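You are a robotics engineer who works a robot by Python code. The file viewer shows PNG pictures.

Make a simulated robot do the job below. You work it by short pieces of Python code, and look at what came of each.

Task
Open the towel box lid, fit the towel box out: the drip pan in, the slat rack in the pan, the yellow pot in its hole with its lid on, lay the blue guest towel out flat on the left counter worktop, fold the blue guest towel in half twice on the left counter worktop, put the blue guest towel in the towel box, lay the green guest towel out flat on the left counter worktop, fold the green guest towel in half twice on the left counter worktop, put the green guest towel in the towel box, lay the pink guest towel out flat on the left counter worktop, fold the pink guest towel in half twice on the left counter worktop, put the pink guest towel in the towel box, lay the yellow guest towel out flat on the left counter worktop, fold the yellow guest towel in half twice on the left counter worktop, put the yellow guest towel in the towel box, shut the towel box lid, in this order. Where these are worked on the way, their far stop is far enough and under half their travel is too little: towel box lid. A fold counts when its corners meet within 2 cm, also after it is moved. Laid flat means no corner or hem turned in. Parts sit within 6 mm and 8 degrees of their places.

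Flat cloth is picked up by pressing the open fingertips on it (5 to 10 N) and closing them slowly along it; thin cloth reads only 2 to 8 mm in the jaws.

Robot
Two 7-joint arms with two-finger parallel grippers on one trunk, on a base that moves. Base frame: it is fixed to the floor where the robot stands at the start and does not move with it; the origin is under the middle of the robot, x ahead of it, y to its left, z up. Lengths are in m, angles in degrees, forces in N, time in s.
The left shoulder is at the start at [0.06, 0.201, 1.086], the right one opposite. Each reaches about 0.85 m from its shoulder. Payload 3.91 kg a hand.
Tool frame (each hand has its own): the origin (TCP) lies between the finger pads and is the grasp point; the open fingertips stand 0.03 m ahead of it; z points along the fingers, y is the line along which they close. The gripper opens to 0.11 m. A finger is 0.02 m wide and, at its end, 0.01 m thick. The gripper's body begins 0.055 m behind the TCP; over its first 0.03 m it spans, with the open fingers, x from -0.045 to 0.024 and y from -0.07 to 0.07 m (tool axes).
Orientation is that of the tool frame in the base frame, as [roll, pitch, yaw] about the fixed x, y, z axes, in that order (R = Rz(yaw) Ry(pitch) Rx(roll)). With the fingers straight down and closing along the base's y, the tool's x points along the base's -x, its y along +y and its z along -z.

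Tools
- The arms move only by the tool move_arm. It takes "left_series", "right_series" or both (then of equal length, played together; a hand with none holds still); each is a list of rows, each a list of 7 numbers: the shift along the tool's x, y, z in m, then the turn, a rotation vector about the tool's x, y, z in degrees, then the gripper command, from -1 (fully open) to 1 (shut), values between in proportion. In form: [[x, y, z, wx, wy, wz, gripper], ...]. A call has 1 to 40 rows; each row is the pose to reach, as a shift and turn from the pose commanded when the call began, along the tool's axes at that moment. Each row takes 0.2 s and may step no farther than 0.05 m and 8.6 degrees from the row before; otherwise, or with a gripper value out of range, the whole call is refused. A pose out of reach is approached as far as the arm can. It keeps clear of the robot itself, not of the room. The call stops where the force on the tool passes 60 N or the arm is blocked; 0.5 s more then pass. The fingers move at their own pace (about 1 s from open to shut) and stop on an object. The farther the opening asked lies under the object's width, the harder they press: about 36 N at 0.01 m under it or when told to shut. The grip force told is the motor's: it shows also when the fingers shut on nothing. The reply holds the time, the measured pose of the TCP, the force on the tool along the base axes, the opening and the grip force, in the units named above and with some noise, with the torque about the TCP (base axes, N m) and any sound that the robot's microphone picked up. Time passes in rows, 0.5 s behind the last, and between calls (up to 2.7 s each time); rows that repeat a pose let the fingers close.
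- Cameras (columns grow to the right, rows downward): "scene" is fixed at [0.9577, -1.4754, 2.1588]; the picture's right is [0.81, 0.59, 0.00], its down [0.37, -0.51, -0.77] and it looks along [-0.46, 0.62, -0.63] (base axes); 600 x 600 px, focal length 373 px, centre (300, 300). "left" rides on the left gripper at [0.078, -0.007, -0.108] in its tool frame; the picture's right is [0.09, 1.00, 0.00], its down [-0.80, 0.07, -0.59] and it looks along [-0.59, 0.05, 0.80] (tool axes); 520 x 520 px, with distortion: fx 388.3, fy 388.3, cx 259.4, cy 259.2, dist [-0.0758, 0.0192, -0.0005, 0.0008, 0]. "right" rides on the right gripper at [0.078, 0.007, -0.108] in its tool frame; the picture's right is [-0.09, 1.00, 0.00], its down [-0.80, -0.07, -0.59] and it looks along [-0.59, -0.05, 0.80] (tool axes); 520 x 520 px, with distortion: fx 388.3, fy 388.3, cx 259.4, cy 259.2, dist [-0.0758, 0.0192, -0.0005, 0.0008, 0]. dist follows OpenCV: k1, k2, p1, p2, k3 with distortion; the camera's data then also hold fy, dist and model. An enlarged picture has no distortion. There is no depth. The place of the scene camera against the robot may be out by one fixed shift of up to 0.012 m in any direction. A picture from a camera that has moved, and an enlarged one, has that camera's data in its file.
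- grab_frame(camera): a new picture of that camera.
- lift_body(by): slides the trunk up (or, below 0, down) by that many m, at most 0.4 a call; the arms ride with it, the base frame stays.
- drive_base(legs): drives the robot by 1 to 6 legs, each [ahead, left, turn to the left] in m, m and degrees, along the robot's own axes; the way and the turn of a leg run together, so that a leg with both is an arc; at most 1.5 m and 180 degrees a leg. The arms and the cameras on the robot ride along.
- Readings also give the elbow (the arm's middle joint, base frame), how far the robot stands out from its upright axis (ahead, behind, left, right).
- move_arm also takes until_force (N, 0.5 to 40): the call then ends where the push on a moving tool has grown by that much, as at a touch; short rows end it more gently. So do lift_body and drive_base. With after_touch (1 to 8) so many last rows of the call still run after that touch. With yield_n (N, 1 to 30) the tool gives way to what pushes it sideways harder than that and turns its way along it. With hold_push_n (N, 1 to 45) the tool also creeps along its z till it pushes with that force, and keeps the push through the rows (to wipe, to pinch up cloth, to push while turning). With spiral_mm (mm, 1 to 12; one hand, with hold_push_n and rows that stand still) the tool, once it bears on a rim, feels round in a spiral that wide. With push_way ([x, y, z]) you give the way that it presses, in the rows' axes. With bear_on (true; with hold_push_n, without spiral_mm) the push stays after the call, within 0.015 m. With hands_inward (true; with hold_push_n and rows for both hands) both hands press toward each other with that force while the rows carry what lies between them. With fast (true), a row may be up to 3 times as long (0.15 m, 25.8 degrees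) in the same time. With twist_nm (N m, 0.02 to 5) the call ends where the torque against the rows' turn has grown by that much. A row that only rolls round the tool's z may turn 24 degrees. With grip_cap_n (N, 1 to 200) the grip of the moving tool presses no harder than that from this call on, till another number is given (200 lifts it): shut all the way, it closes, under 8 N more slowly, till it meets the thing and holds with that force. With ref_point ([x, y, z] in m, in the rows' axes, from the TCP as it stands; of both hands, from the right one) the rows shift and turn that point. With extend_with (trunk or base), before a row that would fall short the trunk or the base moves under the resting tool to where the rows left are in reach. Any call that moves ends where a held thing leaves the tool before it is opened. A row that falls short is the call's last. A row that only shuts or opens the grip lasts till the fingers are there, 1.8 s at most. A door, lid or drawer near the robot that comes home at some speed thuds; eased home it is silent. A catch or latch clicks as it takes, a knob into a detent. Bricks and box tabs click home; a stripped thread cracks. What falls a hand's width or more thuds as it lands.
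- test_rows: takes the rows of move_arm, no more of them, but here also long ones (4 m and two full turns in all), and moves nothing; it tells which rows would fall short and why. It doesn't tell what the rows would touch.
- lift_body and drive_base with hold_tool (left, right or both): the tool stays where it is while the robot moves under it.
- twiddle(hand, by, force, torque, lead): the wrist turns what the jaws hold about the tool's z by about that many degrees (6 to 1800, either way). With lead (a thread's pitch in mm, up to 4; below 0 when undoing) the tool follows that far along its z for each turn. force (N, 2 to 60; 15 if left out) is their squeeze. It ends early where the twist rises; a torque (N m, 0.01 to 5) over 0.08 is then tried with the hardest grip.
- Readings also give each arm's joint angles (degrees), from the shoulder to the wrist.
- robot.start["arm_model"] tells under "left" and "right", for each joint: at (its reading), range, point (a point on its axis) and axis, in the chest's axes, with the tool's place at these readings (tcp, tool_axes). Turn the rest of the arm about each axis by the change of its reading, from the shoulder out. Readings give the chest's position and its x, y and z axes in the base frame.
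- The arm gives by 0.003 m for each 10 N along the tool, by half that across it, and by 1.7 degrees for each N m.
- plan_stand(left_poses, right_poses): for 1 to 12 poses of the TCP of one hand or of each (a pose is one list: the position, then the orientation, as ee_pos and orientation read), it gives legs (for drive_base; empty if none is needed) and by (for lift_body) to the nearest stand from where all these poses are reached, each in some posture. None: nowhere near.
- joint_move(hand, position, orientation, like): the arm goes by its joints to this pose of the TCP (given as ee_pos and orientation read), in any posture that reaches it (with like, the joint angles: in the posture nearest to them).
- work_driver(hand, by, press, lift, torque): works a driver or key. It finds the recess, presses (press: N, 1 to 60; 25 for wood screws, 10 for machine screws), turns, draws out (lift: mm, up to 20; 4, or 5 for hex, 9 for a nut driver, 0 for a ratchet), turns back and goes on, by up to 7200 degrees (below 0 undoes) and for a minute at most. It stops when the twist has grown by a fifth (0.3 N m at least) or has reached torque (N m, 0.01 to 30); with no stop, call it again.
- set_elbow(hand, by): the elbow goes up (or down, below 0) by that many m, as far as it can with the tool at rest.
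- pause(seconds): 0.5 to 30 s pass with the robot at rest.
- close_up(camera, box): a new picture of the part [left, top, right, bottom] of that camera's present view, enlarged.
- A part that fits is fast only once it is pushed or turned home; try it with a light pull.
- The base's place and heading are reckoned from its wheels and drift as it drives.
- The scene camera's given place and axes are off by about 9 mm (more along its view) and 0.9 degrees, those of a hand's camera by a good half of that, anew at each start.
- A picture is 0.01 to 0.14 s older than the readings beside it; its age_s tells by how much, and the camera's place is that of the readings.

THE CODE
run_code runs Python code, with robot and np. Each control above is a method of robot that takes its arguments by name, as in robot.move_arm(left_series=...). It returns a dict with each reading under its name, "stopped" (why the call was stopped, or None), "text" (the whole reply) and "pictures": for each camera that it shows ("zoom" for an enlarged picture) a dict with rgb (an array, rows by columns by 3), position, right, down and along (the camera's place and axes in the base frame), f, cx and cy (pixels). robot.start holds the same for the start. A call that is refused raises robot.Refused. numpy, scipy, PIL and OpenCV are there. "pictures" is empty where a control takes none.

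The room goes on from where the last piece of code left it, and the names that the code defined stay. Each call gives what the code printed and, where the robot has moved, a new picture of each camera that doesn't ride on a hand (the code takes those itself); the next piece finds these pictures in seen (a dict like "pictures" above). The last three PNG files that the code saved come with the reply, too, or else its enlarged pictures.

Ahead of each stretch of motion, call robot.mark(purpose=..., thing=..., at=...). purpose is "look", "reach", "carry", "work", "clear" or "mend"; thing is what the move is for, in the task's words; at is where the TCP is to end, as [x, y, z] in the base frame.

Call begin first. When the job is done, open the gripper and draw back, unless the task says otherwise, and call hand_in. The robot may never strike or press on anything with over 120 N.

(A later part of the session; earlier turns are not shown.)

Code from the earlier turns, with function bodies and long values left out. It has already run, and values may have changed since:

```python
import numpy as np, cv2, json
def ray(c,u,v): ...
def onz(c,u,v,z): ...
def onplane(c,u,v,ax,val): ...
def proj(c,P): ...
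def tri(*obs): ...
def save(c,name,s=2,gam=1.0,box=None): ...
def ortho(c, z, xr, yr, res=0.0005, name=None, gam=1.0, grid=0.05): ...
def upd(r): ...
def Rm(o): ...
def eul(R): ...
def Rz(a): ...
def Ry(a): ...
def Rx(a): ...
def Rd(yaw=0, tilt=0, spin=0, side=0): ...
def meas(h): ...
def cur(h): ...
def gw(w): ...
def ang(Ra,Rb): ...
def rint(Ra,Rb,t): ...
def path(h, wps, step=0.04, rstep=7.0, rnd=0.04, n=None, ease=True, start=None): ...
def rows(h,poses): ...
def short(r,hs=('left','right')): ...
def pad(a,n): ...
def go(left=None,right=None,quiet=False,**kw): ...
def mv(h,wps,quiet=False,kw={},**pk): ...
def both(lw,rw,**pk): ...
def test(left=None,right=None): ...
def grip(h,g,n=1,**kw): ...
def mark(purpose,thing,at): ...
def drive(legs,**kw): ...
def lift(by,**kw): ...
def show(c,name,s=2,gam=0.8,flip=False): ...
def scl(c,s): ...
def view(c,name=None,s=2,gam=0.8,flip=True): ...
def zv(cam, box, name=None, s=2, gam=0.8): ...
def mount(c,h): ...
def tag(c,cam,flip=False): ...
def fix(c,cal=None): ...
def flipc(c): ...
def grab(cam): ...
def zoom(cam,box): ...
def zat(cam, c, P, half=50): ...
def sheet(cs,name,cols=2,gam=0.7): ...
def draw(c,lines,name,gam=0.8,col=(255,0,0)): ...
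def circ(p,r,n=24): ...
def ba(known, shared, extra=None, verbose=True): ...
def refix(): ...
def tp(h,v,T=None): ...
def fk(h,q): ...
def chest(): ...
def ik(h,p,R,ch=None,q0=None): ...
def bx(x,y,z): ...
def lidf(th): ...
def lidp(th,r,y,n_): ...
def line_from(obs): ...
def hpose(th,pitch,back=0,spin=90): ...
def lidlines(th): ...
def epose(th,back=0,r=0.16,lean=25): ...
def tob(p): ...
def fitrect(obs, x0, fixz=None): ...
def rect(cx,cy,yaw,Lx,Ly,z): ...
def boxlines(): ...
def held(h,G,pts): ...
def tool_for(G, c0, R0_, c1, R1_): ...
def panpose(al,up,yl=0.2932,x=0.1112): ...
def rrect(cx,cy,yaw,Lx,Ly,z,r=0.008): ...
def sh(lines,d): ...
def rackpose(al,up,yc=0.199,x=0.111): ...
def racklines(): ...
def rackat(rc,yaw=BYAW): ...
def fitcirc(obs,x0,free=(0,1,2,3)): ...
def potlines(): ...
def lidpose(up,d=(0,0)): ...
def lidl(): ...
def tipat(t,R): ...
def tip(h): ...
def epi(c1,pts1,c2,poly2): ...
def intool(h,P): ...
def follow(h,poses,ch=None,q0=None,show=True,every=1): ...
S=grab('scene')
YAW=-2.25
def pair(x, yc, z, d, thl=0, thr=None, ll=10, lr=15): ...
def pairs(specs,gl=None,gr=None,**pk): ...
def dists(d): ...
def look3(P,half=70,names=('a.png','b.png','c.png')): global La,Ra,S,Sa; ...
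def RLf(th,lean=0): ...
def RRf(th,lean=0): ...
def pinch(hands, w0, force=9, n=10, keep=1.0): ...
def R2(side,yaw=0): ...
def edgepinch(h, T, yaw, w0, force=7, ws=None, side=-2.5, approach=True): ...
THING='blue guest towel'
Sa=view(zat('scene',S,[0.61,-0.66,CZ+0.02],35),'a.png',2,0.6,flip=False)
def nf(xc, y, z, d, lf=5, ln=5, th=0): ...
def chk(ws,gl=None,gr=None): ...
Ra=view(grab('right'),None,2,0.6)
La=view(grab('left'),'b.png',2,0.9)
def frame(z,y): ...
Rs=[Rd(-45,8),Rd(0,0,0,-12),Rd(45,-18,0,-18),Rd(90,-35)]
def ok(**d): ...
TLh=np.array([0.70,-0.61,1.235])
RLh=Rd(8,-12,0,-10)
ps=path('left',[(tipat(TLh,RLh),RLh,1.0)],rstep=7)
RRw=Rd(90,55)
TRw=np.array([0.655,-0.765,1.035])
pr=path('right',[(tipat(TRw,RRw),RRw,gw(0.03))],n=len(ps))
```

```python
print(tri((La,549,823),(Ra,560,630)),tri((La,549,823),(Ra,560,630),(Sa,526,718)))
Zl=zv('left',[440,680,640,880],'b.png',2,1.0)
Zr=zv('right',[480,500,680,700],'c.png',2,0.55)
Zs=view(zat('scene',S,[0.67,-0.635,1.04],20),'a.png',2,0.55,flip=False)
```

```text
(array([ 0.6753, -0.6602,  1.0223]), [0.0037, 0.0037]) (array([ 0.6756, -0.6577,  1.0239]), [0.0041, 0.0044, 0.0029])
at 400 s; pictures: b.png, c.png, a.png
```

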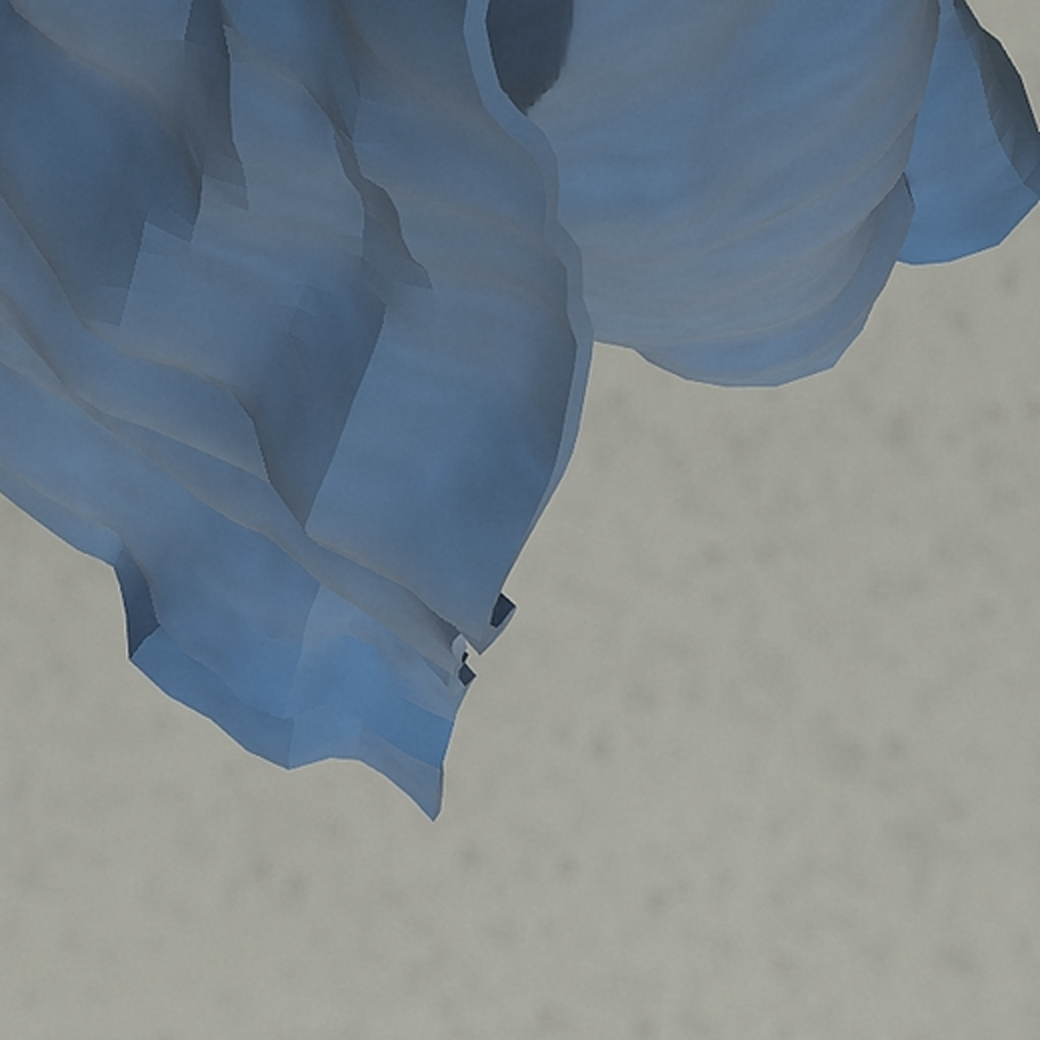

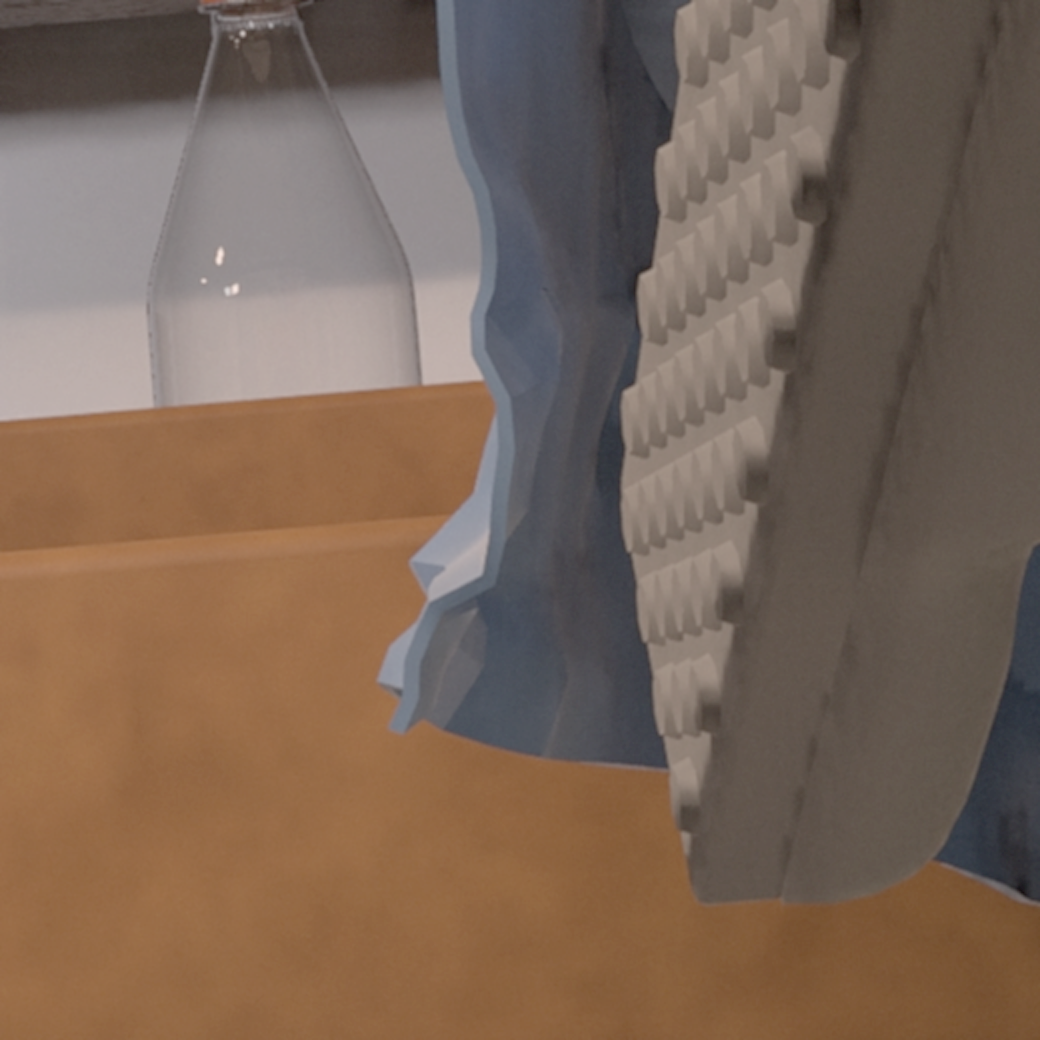

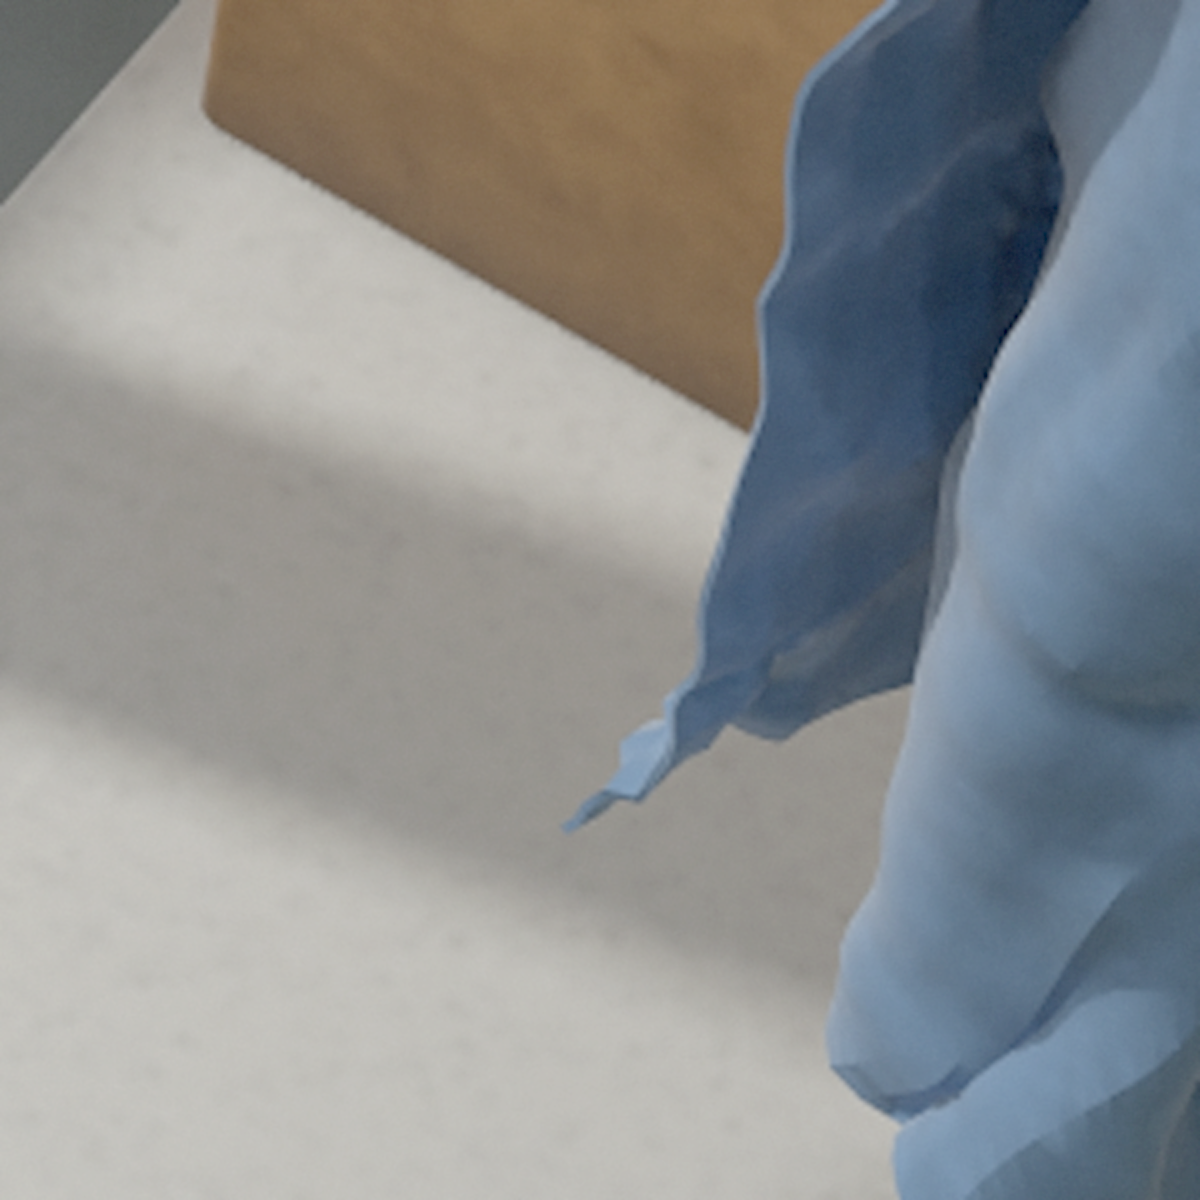

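```python
print(tri((Zr,398,731),(Zs,567,831)),tri((Zr,398,731),(Zl,436,820)),tri((Zr,398,731),(Zs,567,831),(Zl,436,820)))
Rg=Rd(78,60); Tg=np.array([0.683,-0.637,1.030])
ps=path('right',[(tipat(Tg-Rg[:,2]*0.05+[0,0,-0.01],Rg),Rg,gw(0.024)),(tipat(Tg,Rg),Rg,gw(0.024))],step=0.028,rnd=0.02)
if ok(right=ps):
    mark('mend',THING,ps[-1][0])
    r=go(right=ps)
    Zl=zv('left',[400,620,720,940],'b.png',2,1.0)
    Zr=zv('right',[400,480,680,760],'c.png',2,0.55)
```

```text
(array([ 0.6732, -0.6513,  1.0166]), [0.0029, 0.0029]) (array([ 0.6703, -0.6512,  1.0176]), [0.0002, 0.0002]) (array([ 0.6722, -0.6512,  1.0165]), [0.002, 0.0038, 0.002])
every row is in reach
t=401.6 stop=None
 r p=[0.6775, -0.6627, 1.0431] o=[179.4, 60.1, -102.4] F=[0.3, 0.1, -0.8] M=[0.08, 0.0, 0.05] w=0.0241 gf=0.1 q=[-22.9, 30.2, -22.2, 112.9, 71.8, 52.7, -131.1]
  >> right joints allow a turn about the tool's z of: [300.0, -40.0]
at 402 s; pictures: scene, b.png, c.png
```

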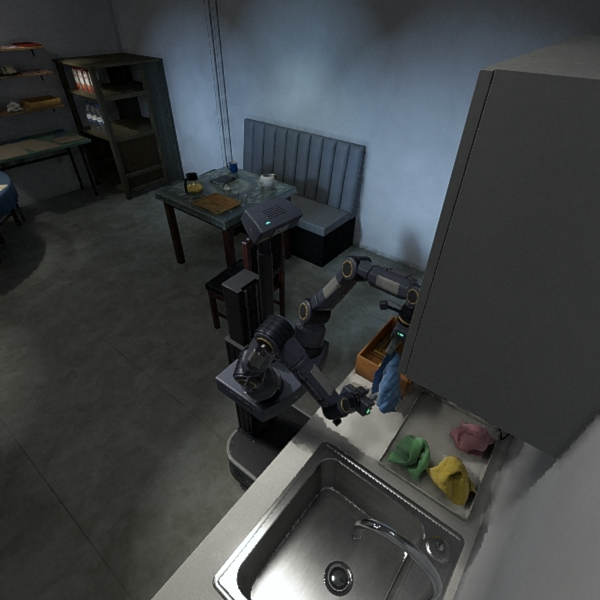

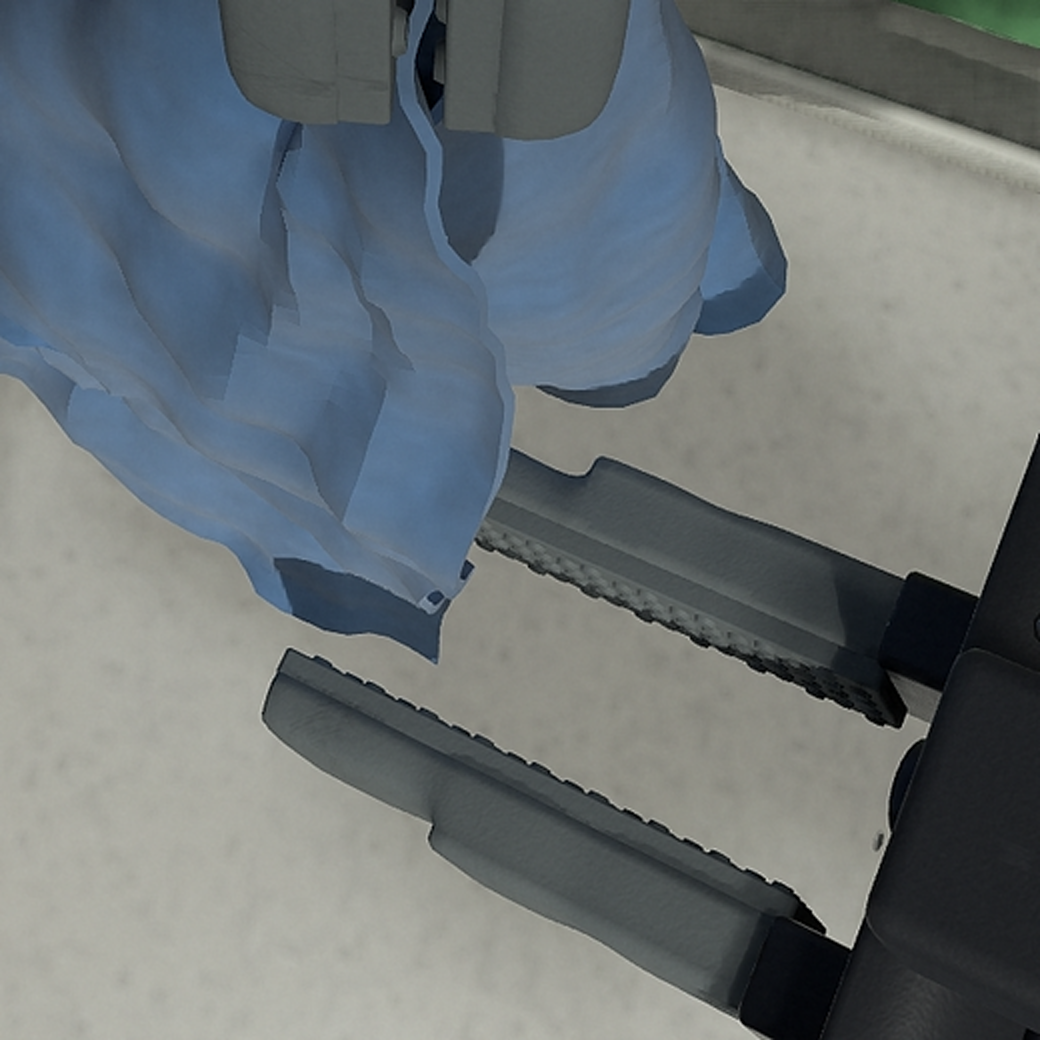

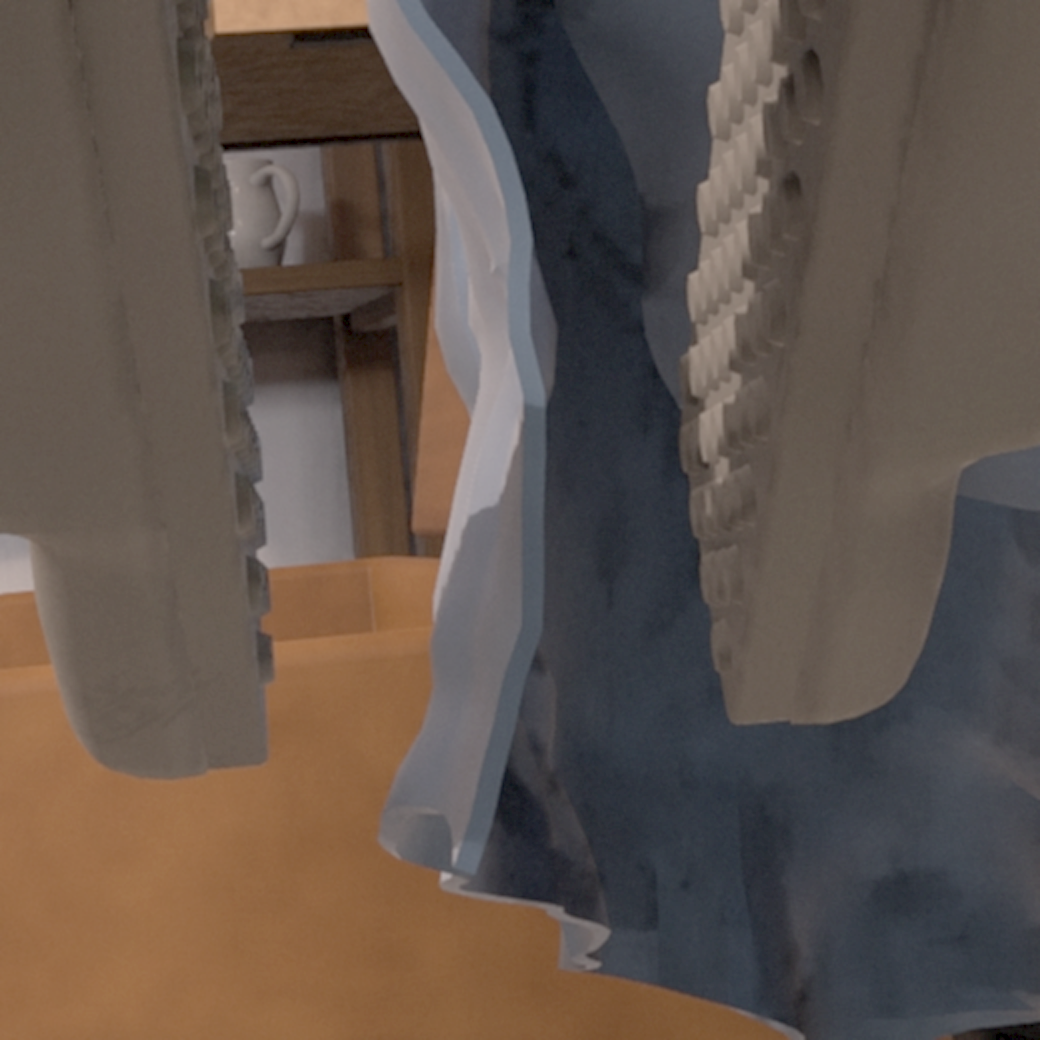

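```python
p0,_=cur('right'); p1=p0+Rg[:,2]*0.003+Rg[:,0]*0.005
mark('mend',THING,p1)
r=go(right=[(p1,Rg,gw(0.02)),(p1,Rg,1.0),(p1,Rg,1.0)])
def pairB(x,yc,z,d,lr=25,th=0):
    ey=Rz(YAW)@np.array([0,1.,0]); c=np.array([x,yc+(x-0.55)*np.tan(np.radians(YAW)),z])
    RL=Rz(YAW)@Ry(-th)@Rd(0,0,0,-12); RR=Rz(YAW)@Ry(-th)@Rd(90,lr)
    return (tipat(c+ey*d/2,RL),RL,1.0),(tipat(c-ey*d/2,RR),RR,1.0)
a,b=pairB(0.765,-0.678,1.17,0.205)
d=both([(tipat([0.73,-0.585,1.215],Rd(3,-5,0,-11)),Rd(3,-5,0,-11),1.0),a],[(tipat([0.715,-0.735,1.09],Rd(84,45)),Rd(84,45),1.0),b],step=0.028)
print([round(float(np.linalg.norm((l[0]+l[1][:,2]*.03)-(r_[0]+r_[1][:,2]*.03))),3) for l,r_ in zip(d['left'],d['right'])])
if ok(**d):
    mark('mend',THING,b[0])
    r=go(**d)
    look3([0.76,-0.68,1.06],55)
```

```text
t=402.9 stop=None
 r p=[0.6775, -0.6623, 1.0376] o=[179.2, 60.2, -103.1] F=[0.3, 0.1, -0.8] M=[0.07, 0.0, 0.05] w=0.0018 gf=36.2 q=[-22.5, 30.8, -21.9, 113.4, 73.0, 52.1, -132.3]
  >> right joints allow a turn about the tool's z of: [300.0, -40.0]
[0.205, 0.194, 0.189, 0.186, 0.186, 0.186, 0.187, 0.193, 0.201, 0.205]
every row is in reach
t=405.4 stop=None
 l p=[0.77, -0.5793, 1.1987] o=[-167.7, 0.0, 177.6] F=[-0.7, -4.0, 0.7] M=[-0.13, -0.03, 0.05] w=0.0018 gf=35.7 q=[-23.2, 35.8, -3.0, 55.7, -5.5, 91.3, 20.3]
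 r p=[0.761, -0.8005, 1.1945] o=[179.7, 25.1, -92.6] F=[0.2, 4.4, -1.4] M=[0.0, 0.0, -0.03] w=0.0018 gf=35.9 q=[-28.5, 32.7, -36.9, 61.8, 24.0, 91.2, -92.8]
  >> left joints allow a turn about the tool's z of: [210.0, -170.0] | right joints allow a turn about the tool's z of: [280.0, -90.0]
at 407 s; pictures: scene, a.png, b.png, c.png
```

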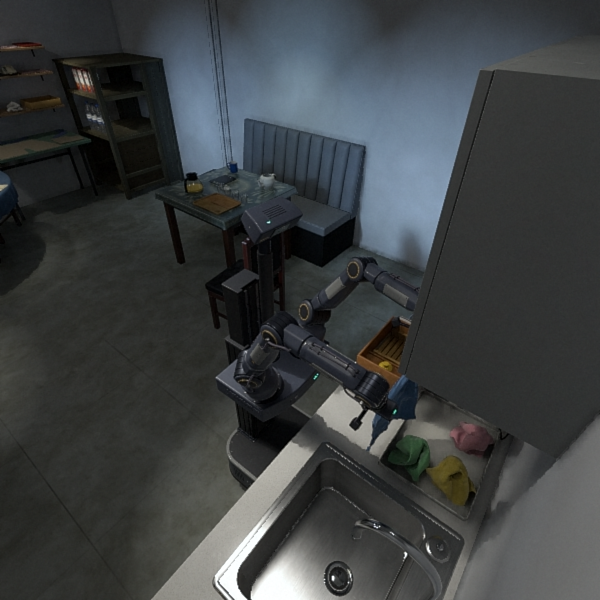

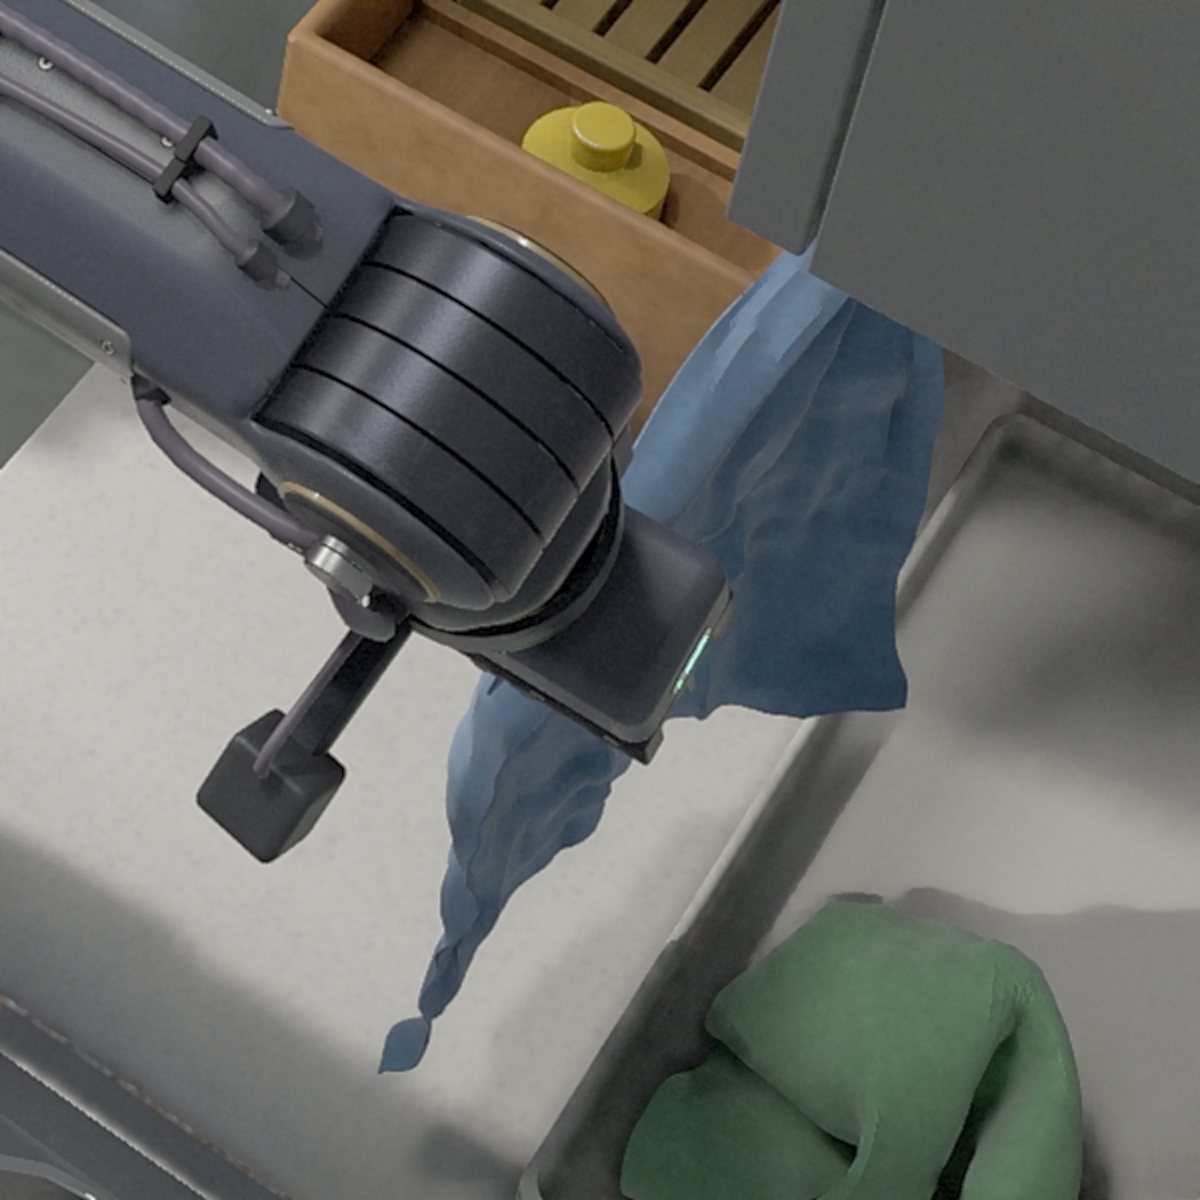

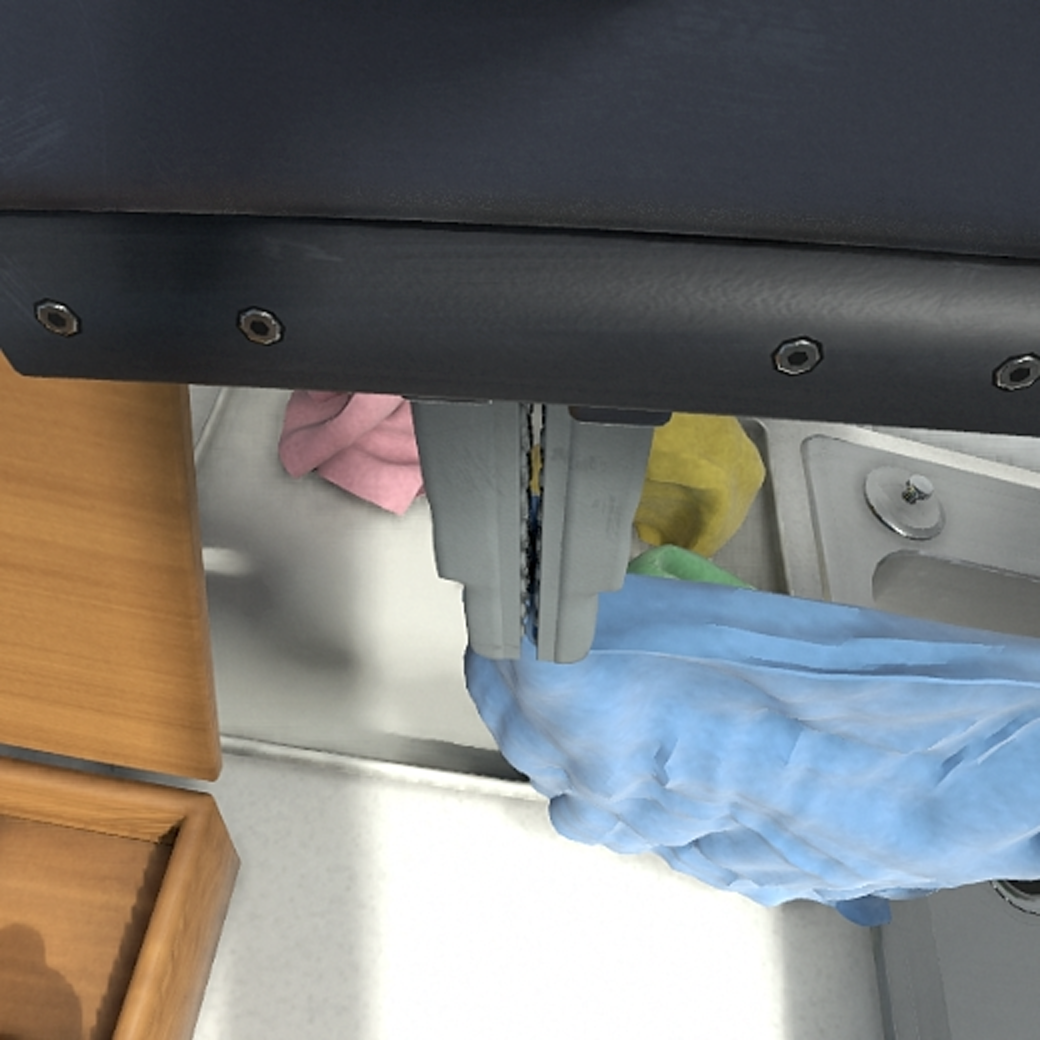

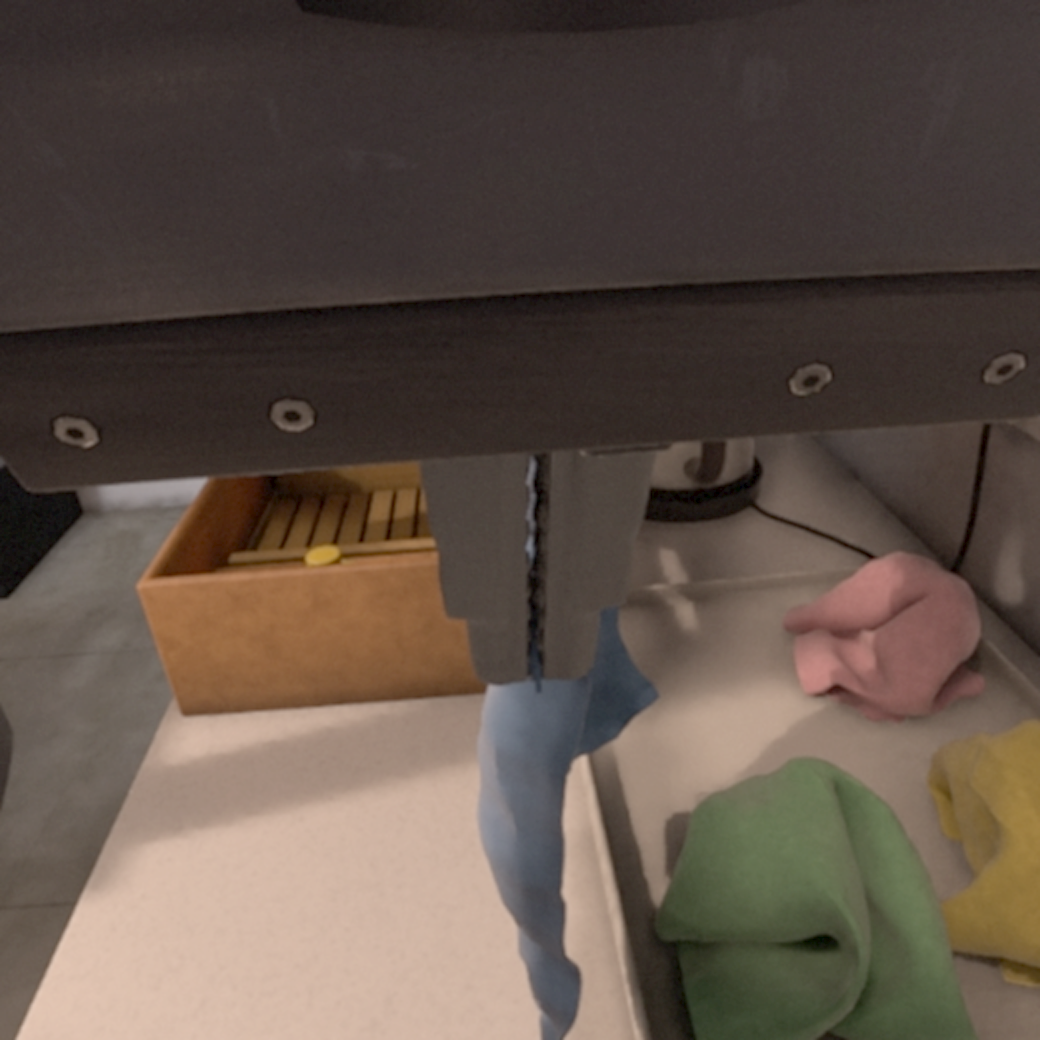

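```python
import os,glob
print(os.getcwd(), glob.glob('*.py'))
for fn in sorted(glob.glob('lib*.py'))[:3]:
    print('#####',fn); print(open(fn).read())
look3(np.array([0.765,-0.678,1.05]),80)
print(tip('left'),tip('right'))
```

```text
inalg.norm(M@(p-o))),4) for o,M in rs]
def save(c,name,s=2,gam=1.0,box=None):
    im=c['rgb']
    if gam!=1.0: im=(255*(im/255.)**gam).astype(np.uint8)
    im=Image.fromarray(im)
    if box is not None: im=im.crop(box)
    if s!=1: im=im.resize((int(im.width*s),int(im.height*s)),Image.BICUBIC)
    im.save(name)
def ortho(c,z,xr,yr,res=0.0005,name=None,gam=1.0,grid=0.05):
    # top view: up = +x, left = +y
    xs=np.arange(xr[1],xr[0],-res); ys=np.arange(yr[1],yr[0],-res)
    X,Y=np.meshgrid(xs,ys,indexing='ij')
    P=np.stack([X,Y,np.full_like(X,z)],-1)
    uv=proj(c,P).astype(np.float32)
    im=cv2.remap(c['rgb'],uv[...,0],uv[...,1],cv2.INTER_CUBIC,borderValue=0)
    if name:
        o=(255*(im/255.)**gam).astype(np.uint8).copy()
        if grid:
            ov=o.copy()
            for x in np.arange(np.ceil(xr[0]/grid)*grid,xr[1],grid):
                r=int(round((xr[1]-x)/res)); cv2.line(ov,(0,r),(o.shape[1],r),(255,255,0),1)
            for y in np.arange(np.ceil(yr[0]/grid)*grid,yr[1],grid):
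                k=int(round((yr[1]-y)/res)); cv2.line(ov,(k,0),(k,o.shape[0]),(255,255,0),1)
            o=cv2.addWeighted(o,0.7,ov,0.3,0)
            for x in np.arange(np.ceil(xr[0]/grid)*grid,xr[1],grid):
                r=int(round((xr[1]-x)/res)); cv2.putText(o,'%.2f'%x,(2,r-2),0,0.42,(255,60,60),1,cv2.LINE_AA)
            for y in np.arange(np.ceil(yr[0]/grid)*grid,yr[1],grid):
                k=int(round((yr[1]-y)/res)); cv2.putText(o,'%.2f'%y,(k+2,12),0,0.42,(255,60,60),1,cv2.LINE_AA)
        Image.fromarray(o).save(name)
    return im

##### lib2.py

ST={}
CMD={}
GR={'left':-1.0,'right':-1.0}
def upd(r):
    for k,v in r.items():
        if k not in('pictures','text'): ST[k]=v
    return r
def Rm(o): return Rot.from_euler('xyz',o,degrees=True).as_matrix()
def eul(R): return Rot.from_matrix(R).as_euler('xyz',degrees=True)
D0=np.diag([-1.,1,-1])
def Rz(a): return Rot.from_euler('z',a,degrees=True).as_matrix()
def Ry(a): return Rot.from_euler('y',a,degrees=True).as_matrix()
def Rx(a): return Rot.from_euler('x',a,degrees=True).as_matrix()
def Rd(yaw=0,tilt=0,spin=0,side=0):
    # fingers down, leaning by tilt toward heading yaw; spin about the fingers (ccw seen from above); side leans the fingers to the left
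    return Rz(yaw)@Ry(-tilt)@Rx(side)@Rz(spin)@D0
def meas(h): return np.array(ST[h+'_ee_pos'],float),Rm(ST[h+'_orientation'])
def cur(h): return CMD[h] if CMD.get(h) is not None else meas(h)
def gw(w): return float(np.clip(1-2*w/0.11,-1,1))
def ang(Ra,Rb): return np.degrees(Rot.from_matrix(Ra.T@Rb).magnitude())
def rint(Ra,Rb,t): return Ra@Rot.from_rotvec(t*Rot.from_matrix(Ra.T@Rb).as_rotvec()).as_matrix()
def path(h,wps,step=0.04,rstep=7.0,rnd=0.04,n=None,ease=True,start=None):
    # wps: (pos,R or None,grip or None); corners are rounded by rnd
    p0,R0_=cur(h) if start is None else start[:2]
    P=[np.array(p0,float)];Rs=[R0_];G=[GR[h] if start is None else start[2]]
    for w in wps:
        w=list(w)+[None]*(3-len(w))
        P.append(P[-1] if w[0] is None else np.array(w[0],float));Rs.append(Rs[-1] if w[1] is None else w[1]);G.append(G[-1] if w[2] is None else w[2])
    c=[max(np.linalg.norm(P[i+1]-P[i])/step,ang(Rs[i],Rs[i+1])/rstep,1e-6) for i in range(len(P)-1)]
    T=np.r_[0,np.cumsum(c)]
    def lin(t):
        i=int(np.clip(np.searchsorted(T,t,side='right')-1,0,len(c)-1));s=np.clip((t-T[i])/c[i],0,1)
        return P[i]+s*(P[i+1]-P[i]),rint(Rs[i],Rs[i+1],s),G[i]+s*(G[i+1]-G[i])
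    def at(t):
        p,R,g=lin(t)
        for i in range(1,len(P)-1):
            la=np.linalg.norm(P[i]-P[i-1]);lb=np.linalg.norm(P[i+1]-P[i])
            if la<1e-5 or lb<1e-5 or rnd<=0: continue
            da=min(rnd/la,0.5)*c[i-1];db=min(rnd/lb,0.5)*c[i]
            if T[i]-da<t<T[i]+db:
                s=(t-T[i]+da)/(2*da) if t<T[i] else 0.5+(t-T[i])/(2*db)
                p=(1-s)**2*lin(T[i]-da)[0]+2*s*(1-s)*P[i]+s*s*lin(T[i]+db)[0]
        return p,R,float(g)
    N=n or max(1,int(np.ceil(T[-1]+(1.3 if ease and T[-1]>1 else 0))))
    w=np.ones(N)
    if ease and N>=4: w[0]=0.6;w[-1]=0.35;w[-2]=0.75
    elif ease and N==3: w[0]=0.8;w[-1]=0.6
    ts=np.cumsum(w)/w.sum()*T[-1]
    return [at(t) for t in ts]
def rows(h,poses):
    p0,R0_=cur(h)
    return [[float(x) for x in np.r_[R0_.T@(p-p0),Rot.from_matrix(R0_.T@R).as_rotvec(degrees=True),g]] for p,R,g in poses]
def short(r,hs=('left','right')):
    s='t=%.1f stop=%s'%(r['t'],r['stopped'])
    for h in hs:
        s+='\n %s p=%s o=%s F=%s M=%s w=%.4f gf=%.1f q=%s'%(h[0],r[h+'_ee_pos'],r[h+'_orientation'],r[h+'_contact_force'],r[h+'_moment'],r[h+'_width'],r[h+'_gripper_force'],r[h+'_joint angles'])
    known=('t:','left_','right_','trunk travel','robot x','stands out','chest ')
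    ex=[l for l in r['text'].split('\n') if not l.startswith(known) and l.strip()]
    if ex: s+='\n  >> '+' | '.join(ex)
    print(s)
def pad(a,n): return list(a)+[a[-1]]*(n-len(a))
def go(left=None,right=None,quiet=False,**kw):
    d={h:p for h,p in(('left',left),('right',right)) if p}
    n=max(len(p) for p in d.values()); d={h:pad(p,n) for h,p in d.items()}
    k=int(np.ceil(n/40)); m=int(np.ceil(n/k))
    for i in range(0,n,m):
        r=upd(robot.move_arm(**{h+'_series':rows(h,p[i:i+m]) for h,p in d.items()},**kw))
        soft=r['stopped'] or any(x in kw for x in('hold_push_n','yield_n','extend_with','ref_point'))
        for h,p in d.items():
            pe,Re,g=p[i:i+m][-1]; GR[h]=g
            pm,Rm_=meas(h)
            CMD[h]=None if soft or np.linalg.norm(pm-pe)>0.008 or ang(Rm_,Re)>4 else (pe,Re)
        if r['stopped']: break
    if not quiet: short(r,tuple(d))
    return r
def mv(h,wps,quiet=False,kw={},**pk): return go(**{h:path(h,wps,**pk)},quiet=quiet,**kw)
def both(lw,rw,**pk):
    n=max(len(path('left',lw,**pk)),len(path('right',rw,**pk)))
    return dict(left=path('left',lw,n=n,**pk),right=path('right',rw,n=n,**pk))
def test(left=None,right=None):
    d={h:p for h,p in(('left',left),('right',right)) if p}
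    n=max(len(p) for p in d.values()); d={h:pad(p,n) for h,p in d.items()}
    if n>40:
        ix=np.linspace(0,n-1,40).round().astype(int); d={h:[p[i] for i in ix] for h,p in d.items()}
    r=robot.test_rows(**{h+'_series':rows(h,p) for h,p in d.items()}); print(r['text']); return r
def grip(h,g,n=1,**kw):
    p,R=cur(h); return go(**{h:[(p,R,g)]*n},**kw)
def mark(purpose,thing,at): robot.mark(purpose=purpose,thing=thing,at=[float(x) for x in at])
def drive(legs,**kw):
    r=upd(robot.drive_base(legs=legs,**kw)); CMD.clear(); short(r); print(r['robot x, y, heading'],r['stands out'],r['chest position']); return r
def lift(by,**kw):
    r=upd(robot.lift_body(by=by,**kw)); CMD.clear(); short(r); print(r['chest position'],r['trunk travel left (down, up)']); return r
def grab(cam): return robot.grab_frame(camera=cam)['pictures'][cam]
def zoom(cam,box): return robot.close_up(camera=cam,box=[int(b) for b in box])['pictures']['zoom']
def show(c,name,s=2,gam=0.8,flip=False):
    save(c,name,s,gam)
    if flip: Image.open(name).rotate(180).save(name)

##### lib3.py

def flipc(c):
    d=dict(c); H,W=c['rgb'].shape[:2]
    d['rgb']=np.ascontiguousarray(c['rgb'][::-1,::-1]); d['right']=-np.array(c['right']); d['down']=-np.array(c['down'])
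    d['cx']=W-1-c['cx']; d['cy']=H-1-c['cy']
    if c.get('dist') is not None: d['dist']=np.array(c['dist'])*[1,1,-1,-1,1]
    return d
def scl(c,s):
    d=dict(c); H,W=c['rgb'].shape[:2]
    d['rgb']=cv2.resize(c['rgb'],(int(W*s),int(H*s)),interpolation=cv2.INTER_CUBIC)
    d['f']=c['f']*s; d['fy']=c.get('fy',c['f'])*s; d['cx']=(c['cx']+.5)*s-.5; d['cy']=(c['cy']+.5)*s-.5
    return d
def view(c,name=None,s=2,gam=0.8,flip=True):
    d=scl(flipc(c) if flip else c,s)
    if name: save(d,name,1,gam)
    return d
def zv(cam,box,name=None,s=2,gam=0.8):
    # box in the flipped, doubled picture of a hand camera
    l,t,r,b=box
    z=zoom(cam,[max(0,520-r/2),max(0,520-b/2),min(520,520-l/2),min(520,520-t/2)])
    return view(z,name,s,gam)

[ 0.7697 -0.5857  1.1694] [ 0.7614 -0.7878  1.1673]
at 409 s; pictures: a.png, b.png, c.png
```

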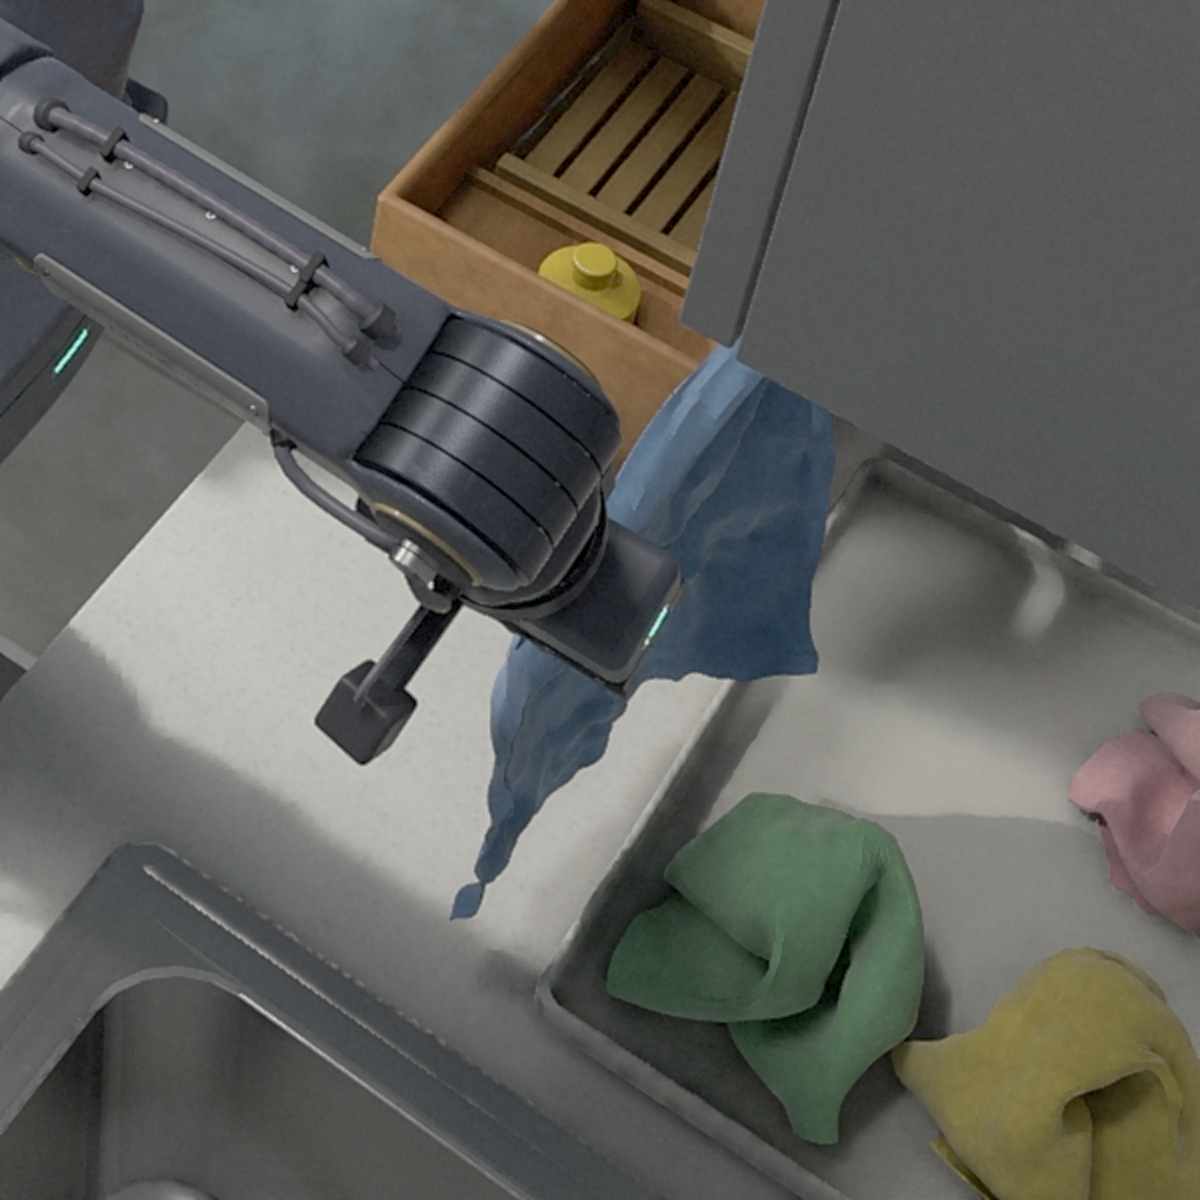

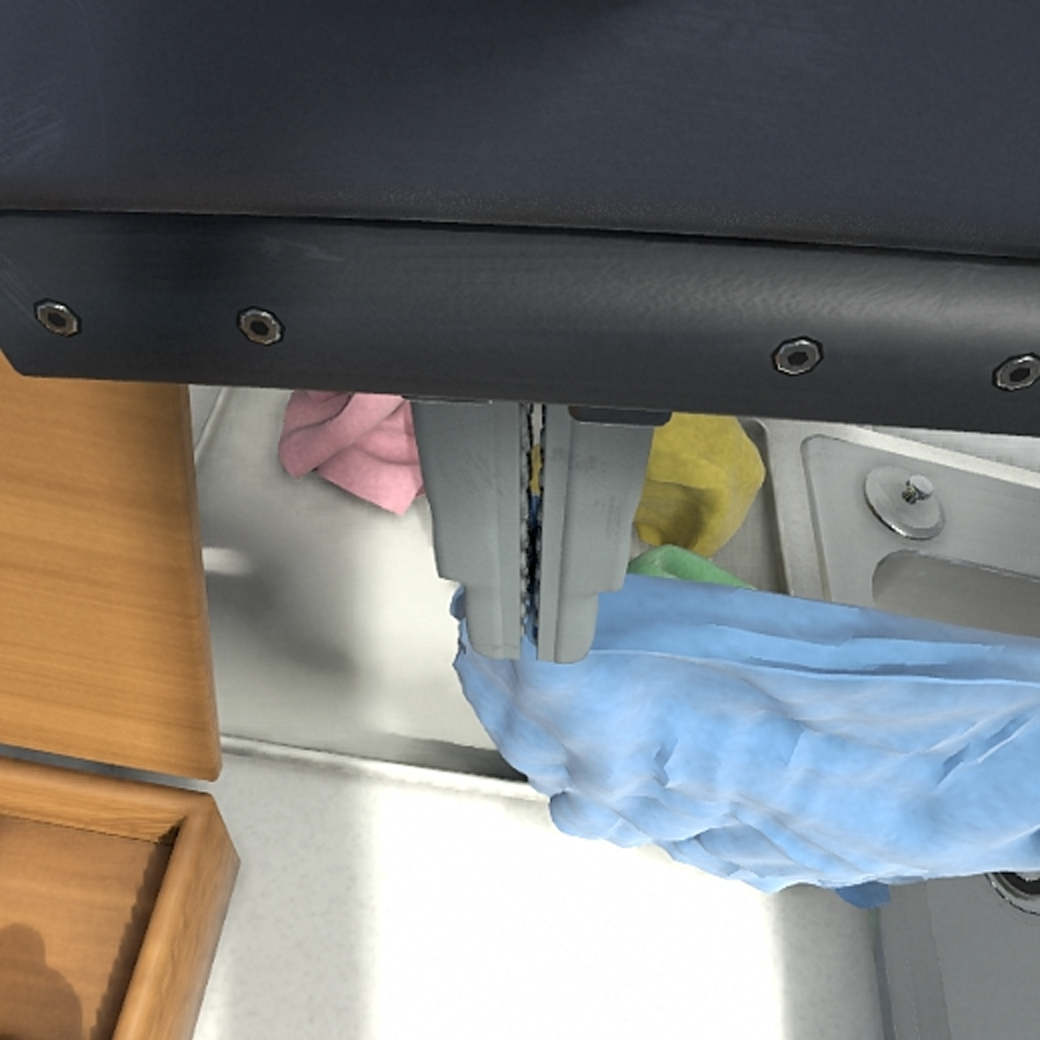

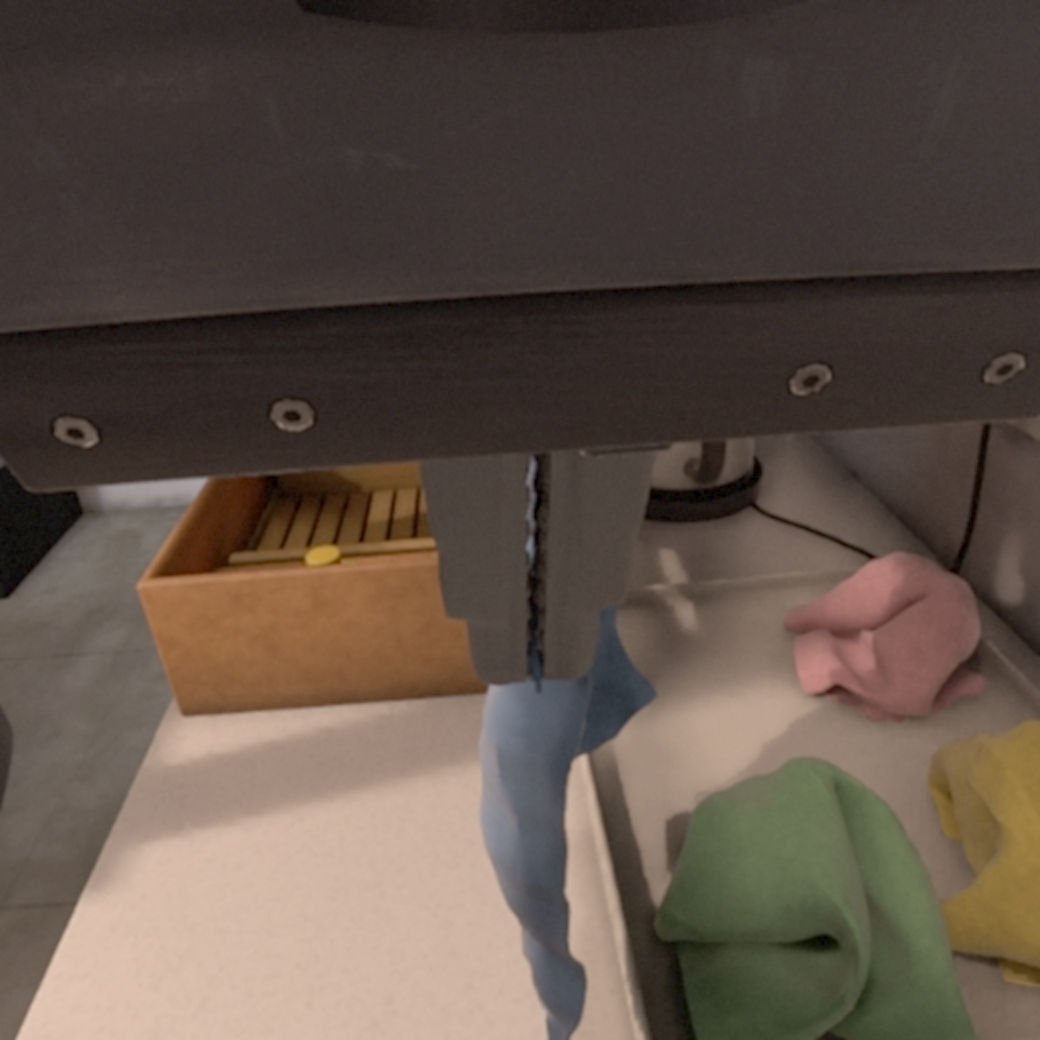

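```python
def pairB2(x,yc,z,d,lr=25,th=0,sl=-12,thr=None,dxr=0):
    thr=th if thr is None else thr
    ey=Rz(YAW)@np.array([0,1.,0]); c=np.array([x,yc+(x-0.55)*np.tan(np.radians(YAW)),z])
    RL=Rz(YAW)@Ry(-th)@Rd(0,0,0,sl); RR=Rz(YAW)@Ry(-thr)@Rd(90,lr)
    return (tipat(c+ey*d/2,RL),RL,1.0),(tipat(c-ey*d/2+[dxr,0,0],RR),RR,1.0)
ws=[pairB2(0.775,-0.678,1.145,0.198),pairB2(0.755,-0.678,1.115,0.198),pairB2(0.71,-0.68,1.075,0.198,20,0,-10,8),pairB2(0.63,-0.683,1.0,0.199,15,0,-8,20)]
d=both([a for a,b in ws],[b for a,b in ws],step=0.025,rnd=0.02)
if ok(**d):
    mark('mend',THING,d['left'][-1][0]); go(**d)
    look3(np.array([0.68,-0.68,0.95]),70)
```

```text
every row is in reach
t=411.5 stop=None
 l p=[0.6339, -0.5825, 1.0294] o=[-171.8, -0.2, 177.9] F=[-0.5, -0.2, 0.0] M=[0.0, -0.04, 0.05] w=0.0018 gf=35.6 q=[-29.3, 24.3, -6.4, 107.4, -10.2, 53.7, 29.5]
 r p=[0.6151, -0.7927, 1.0251] o=[-159.4, 14.4, -87.0] F=[1.0, -0.1, -0.5] M=[0.03, 0.16, 0.01] w=0.0018 gf=35.4 q=[-53.2, 9.7, -47.2, 127.5, 2.0, 27.1, -89.8]
  >> left joints allow a turn about the tool's z of: [250.0, -210.0] | right joints allow a turn about the tool's z of: [320.0, -90.0]
at 412 s; pictures: scene, a.png, b.png, c.png
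```

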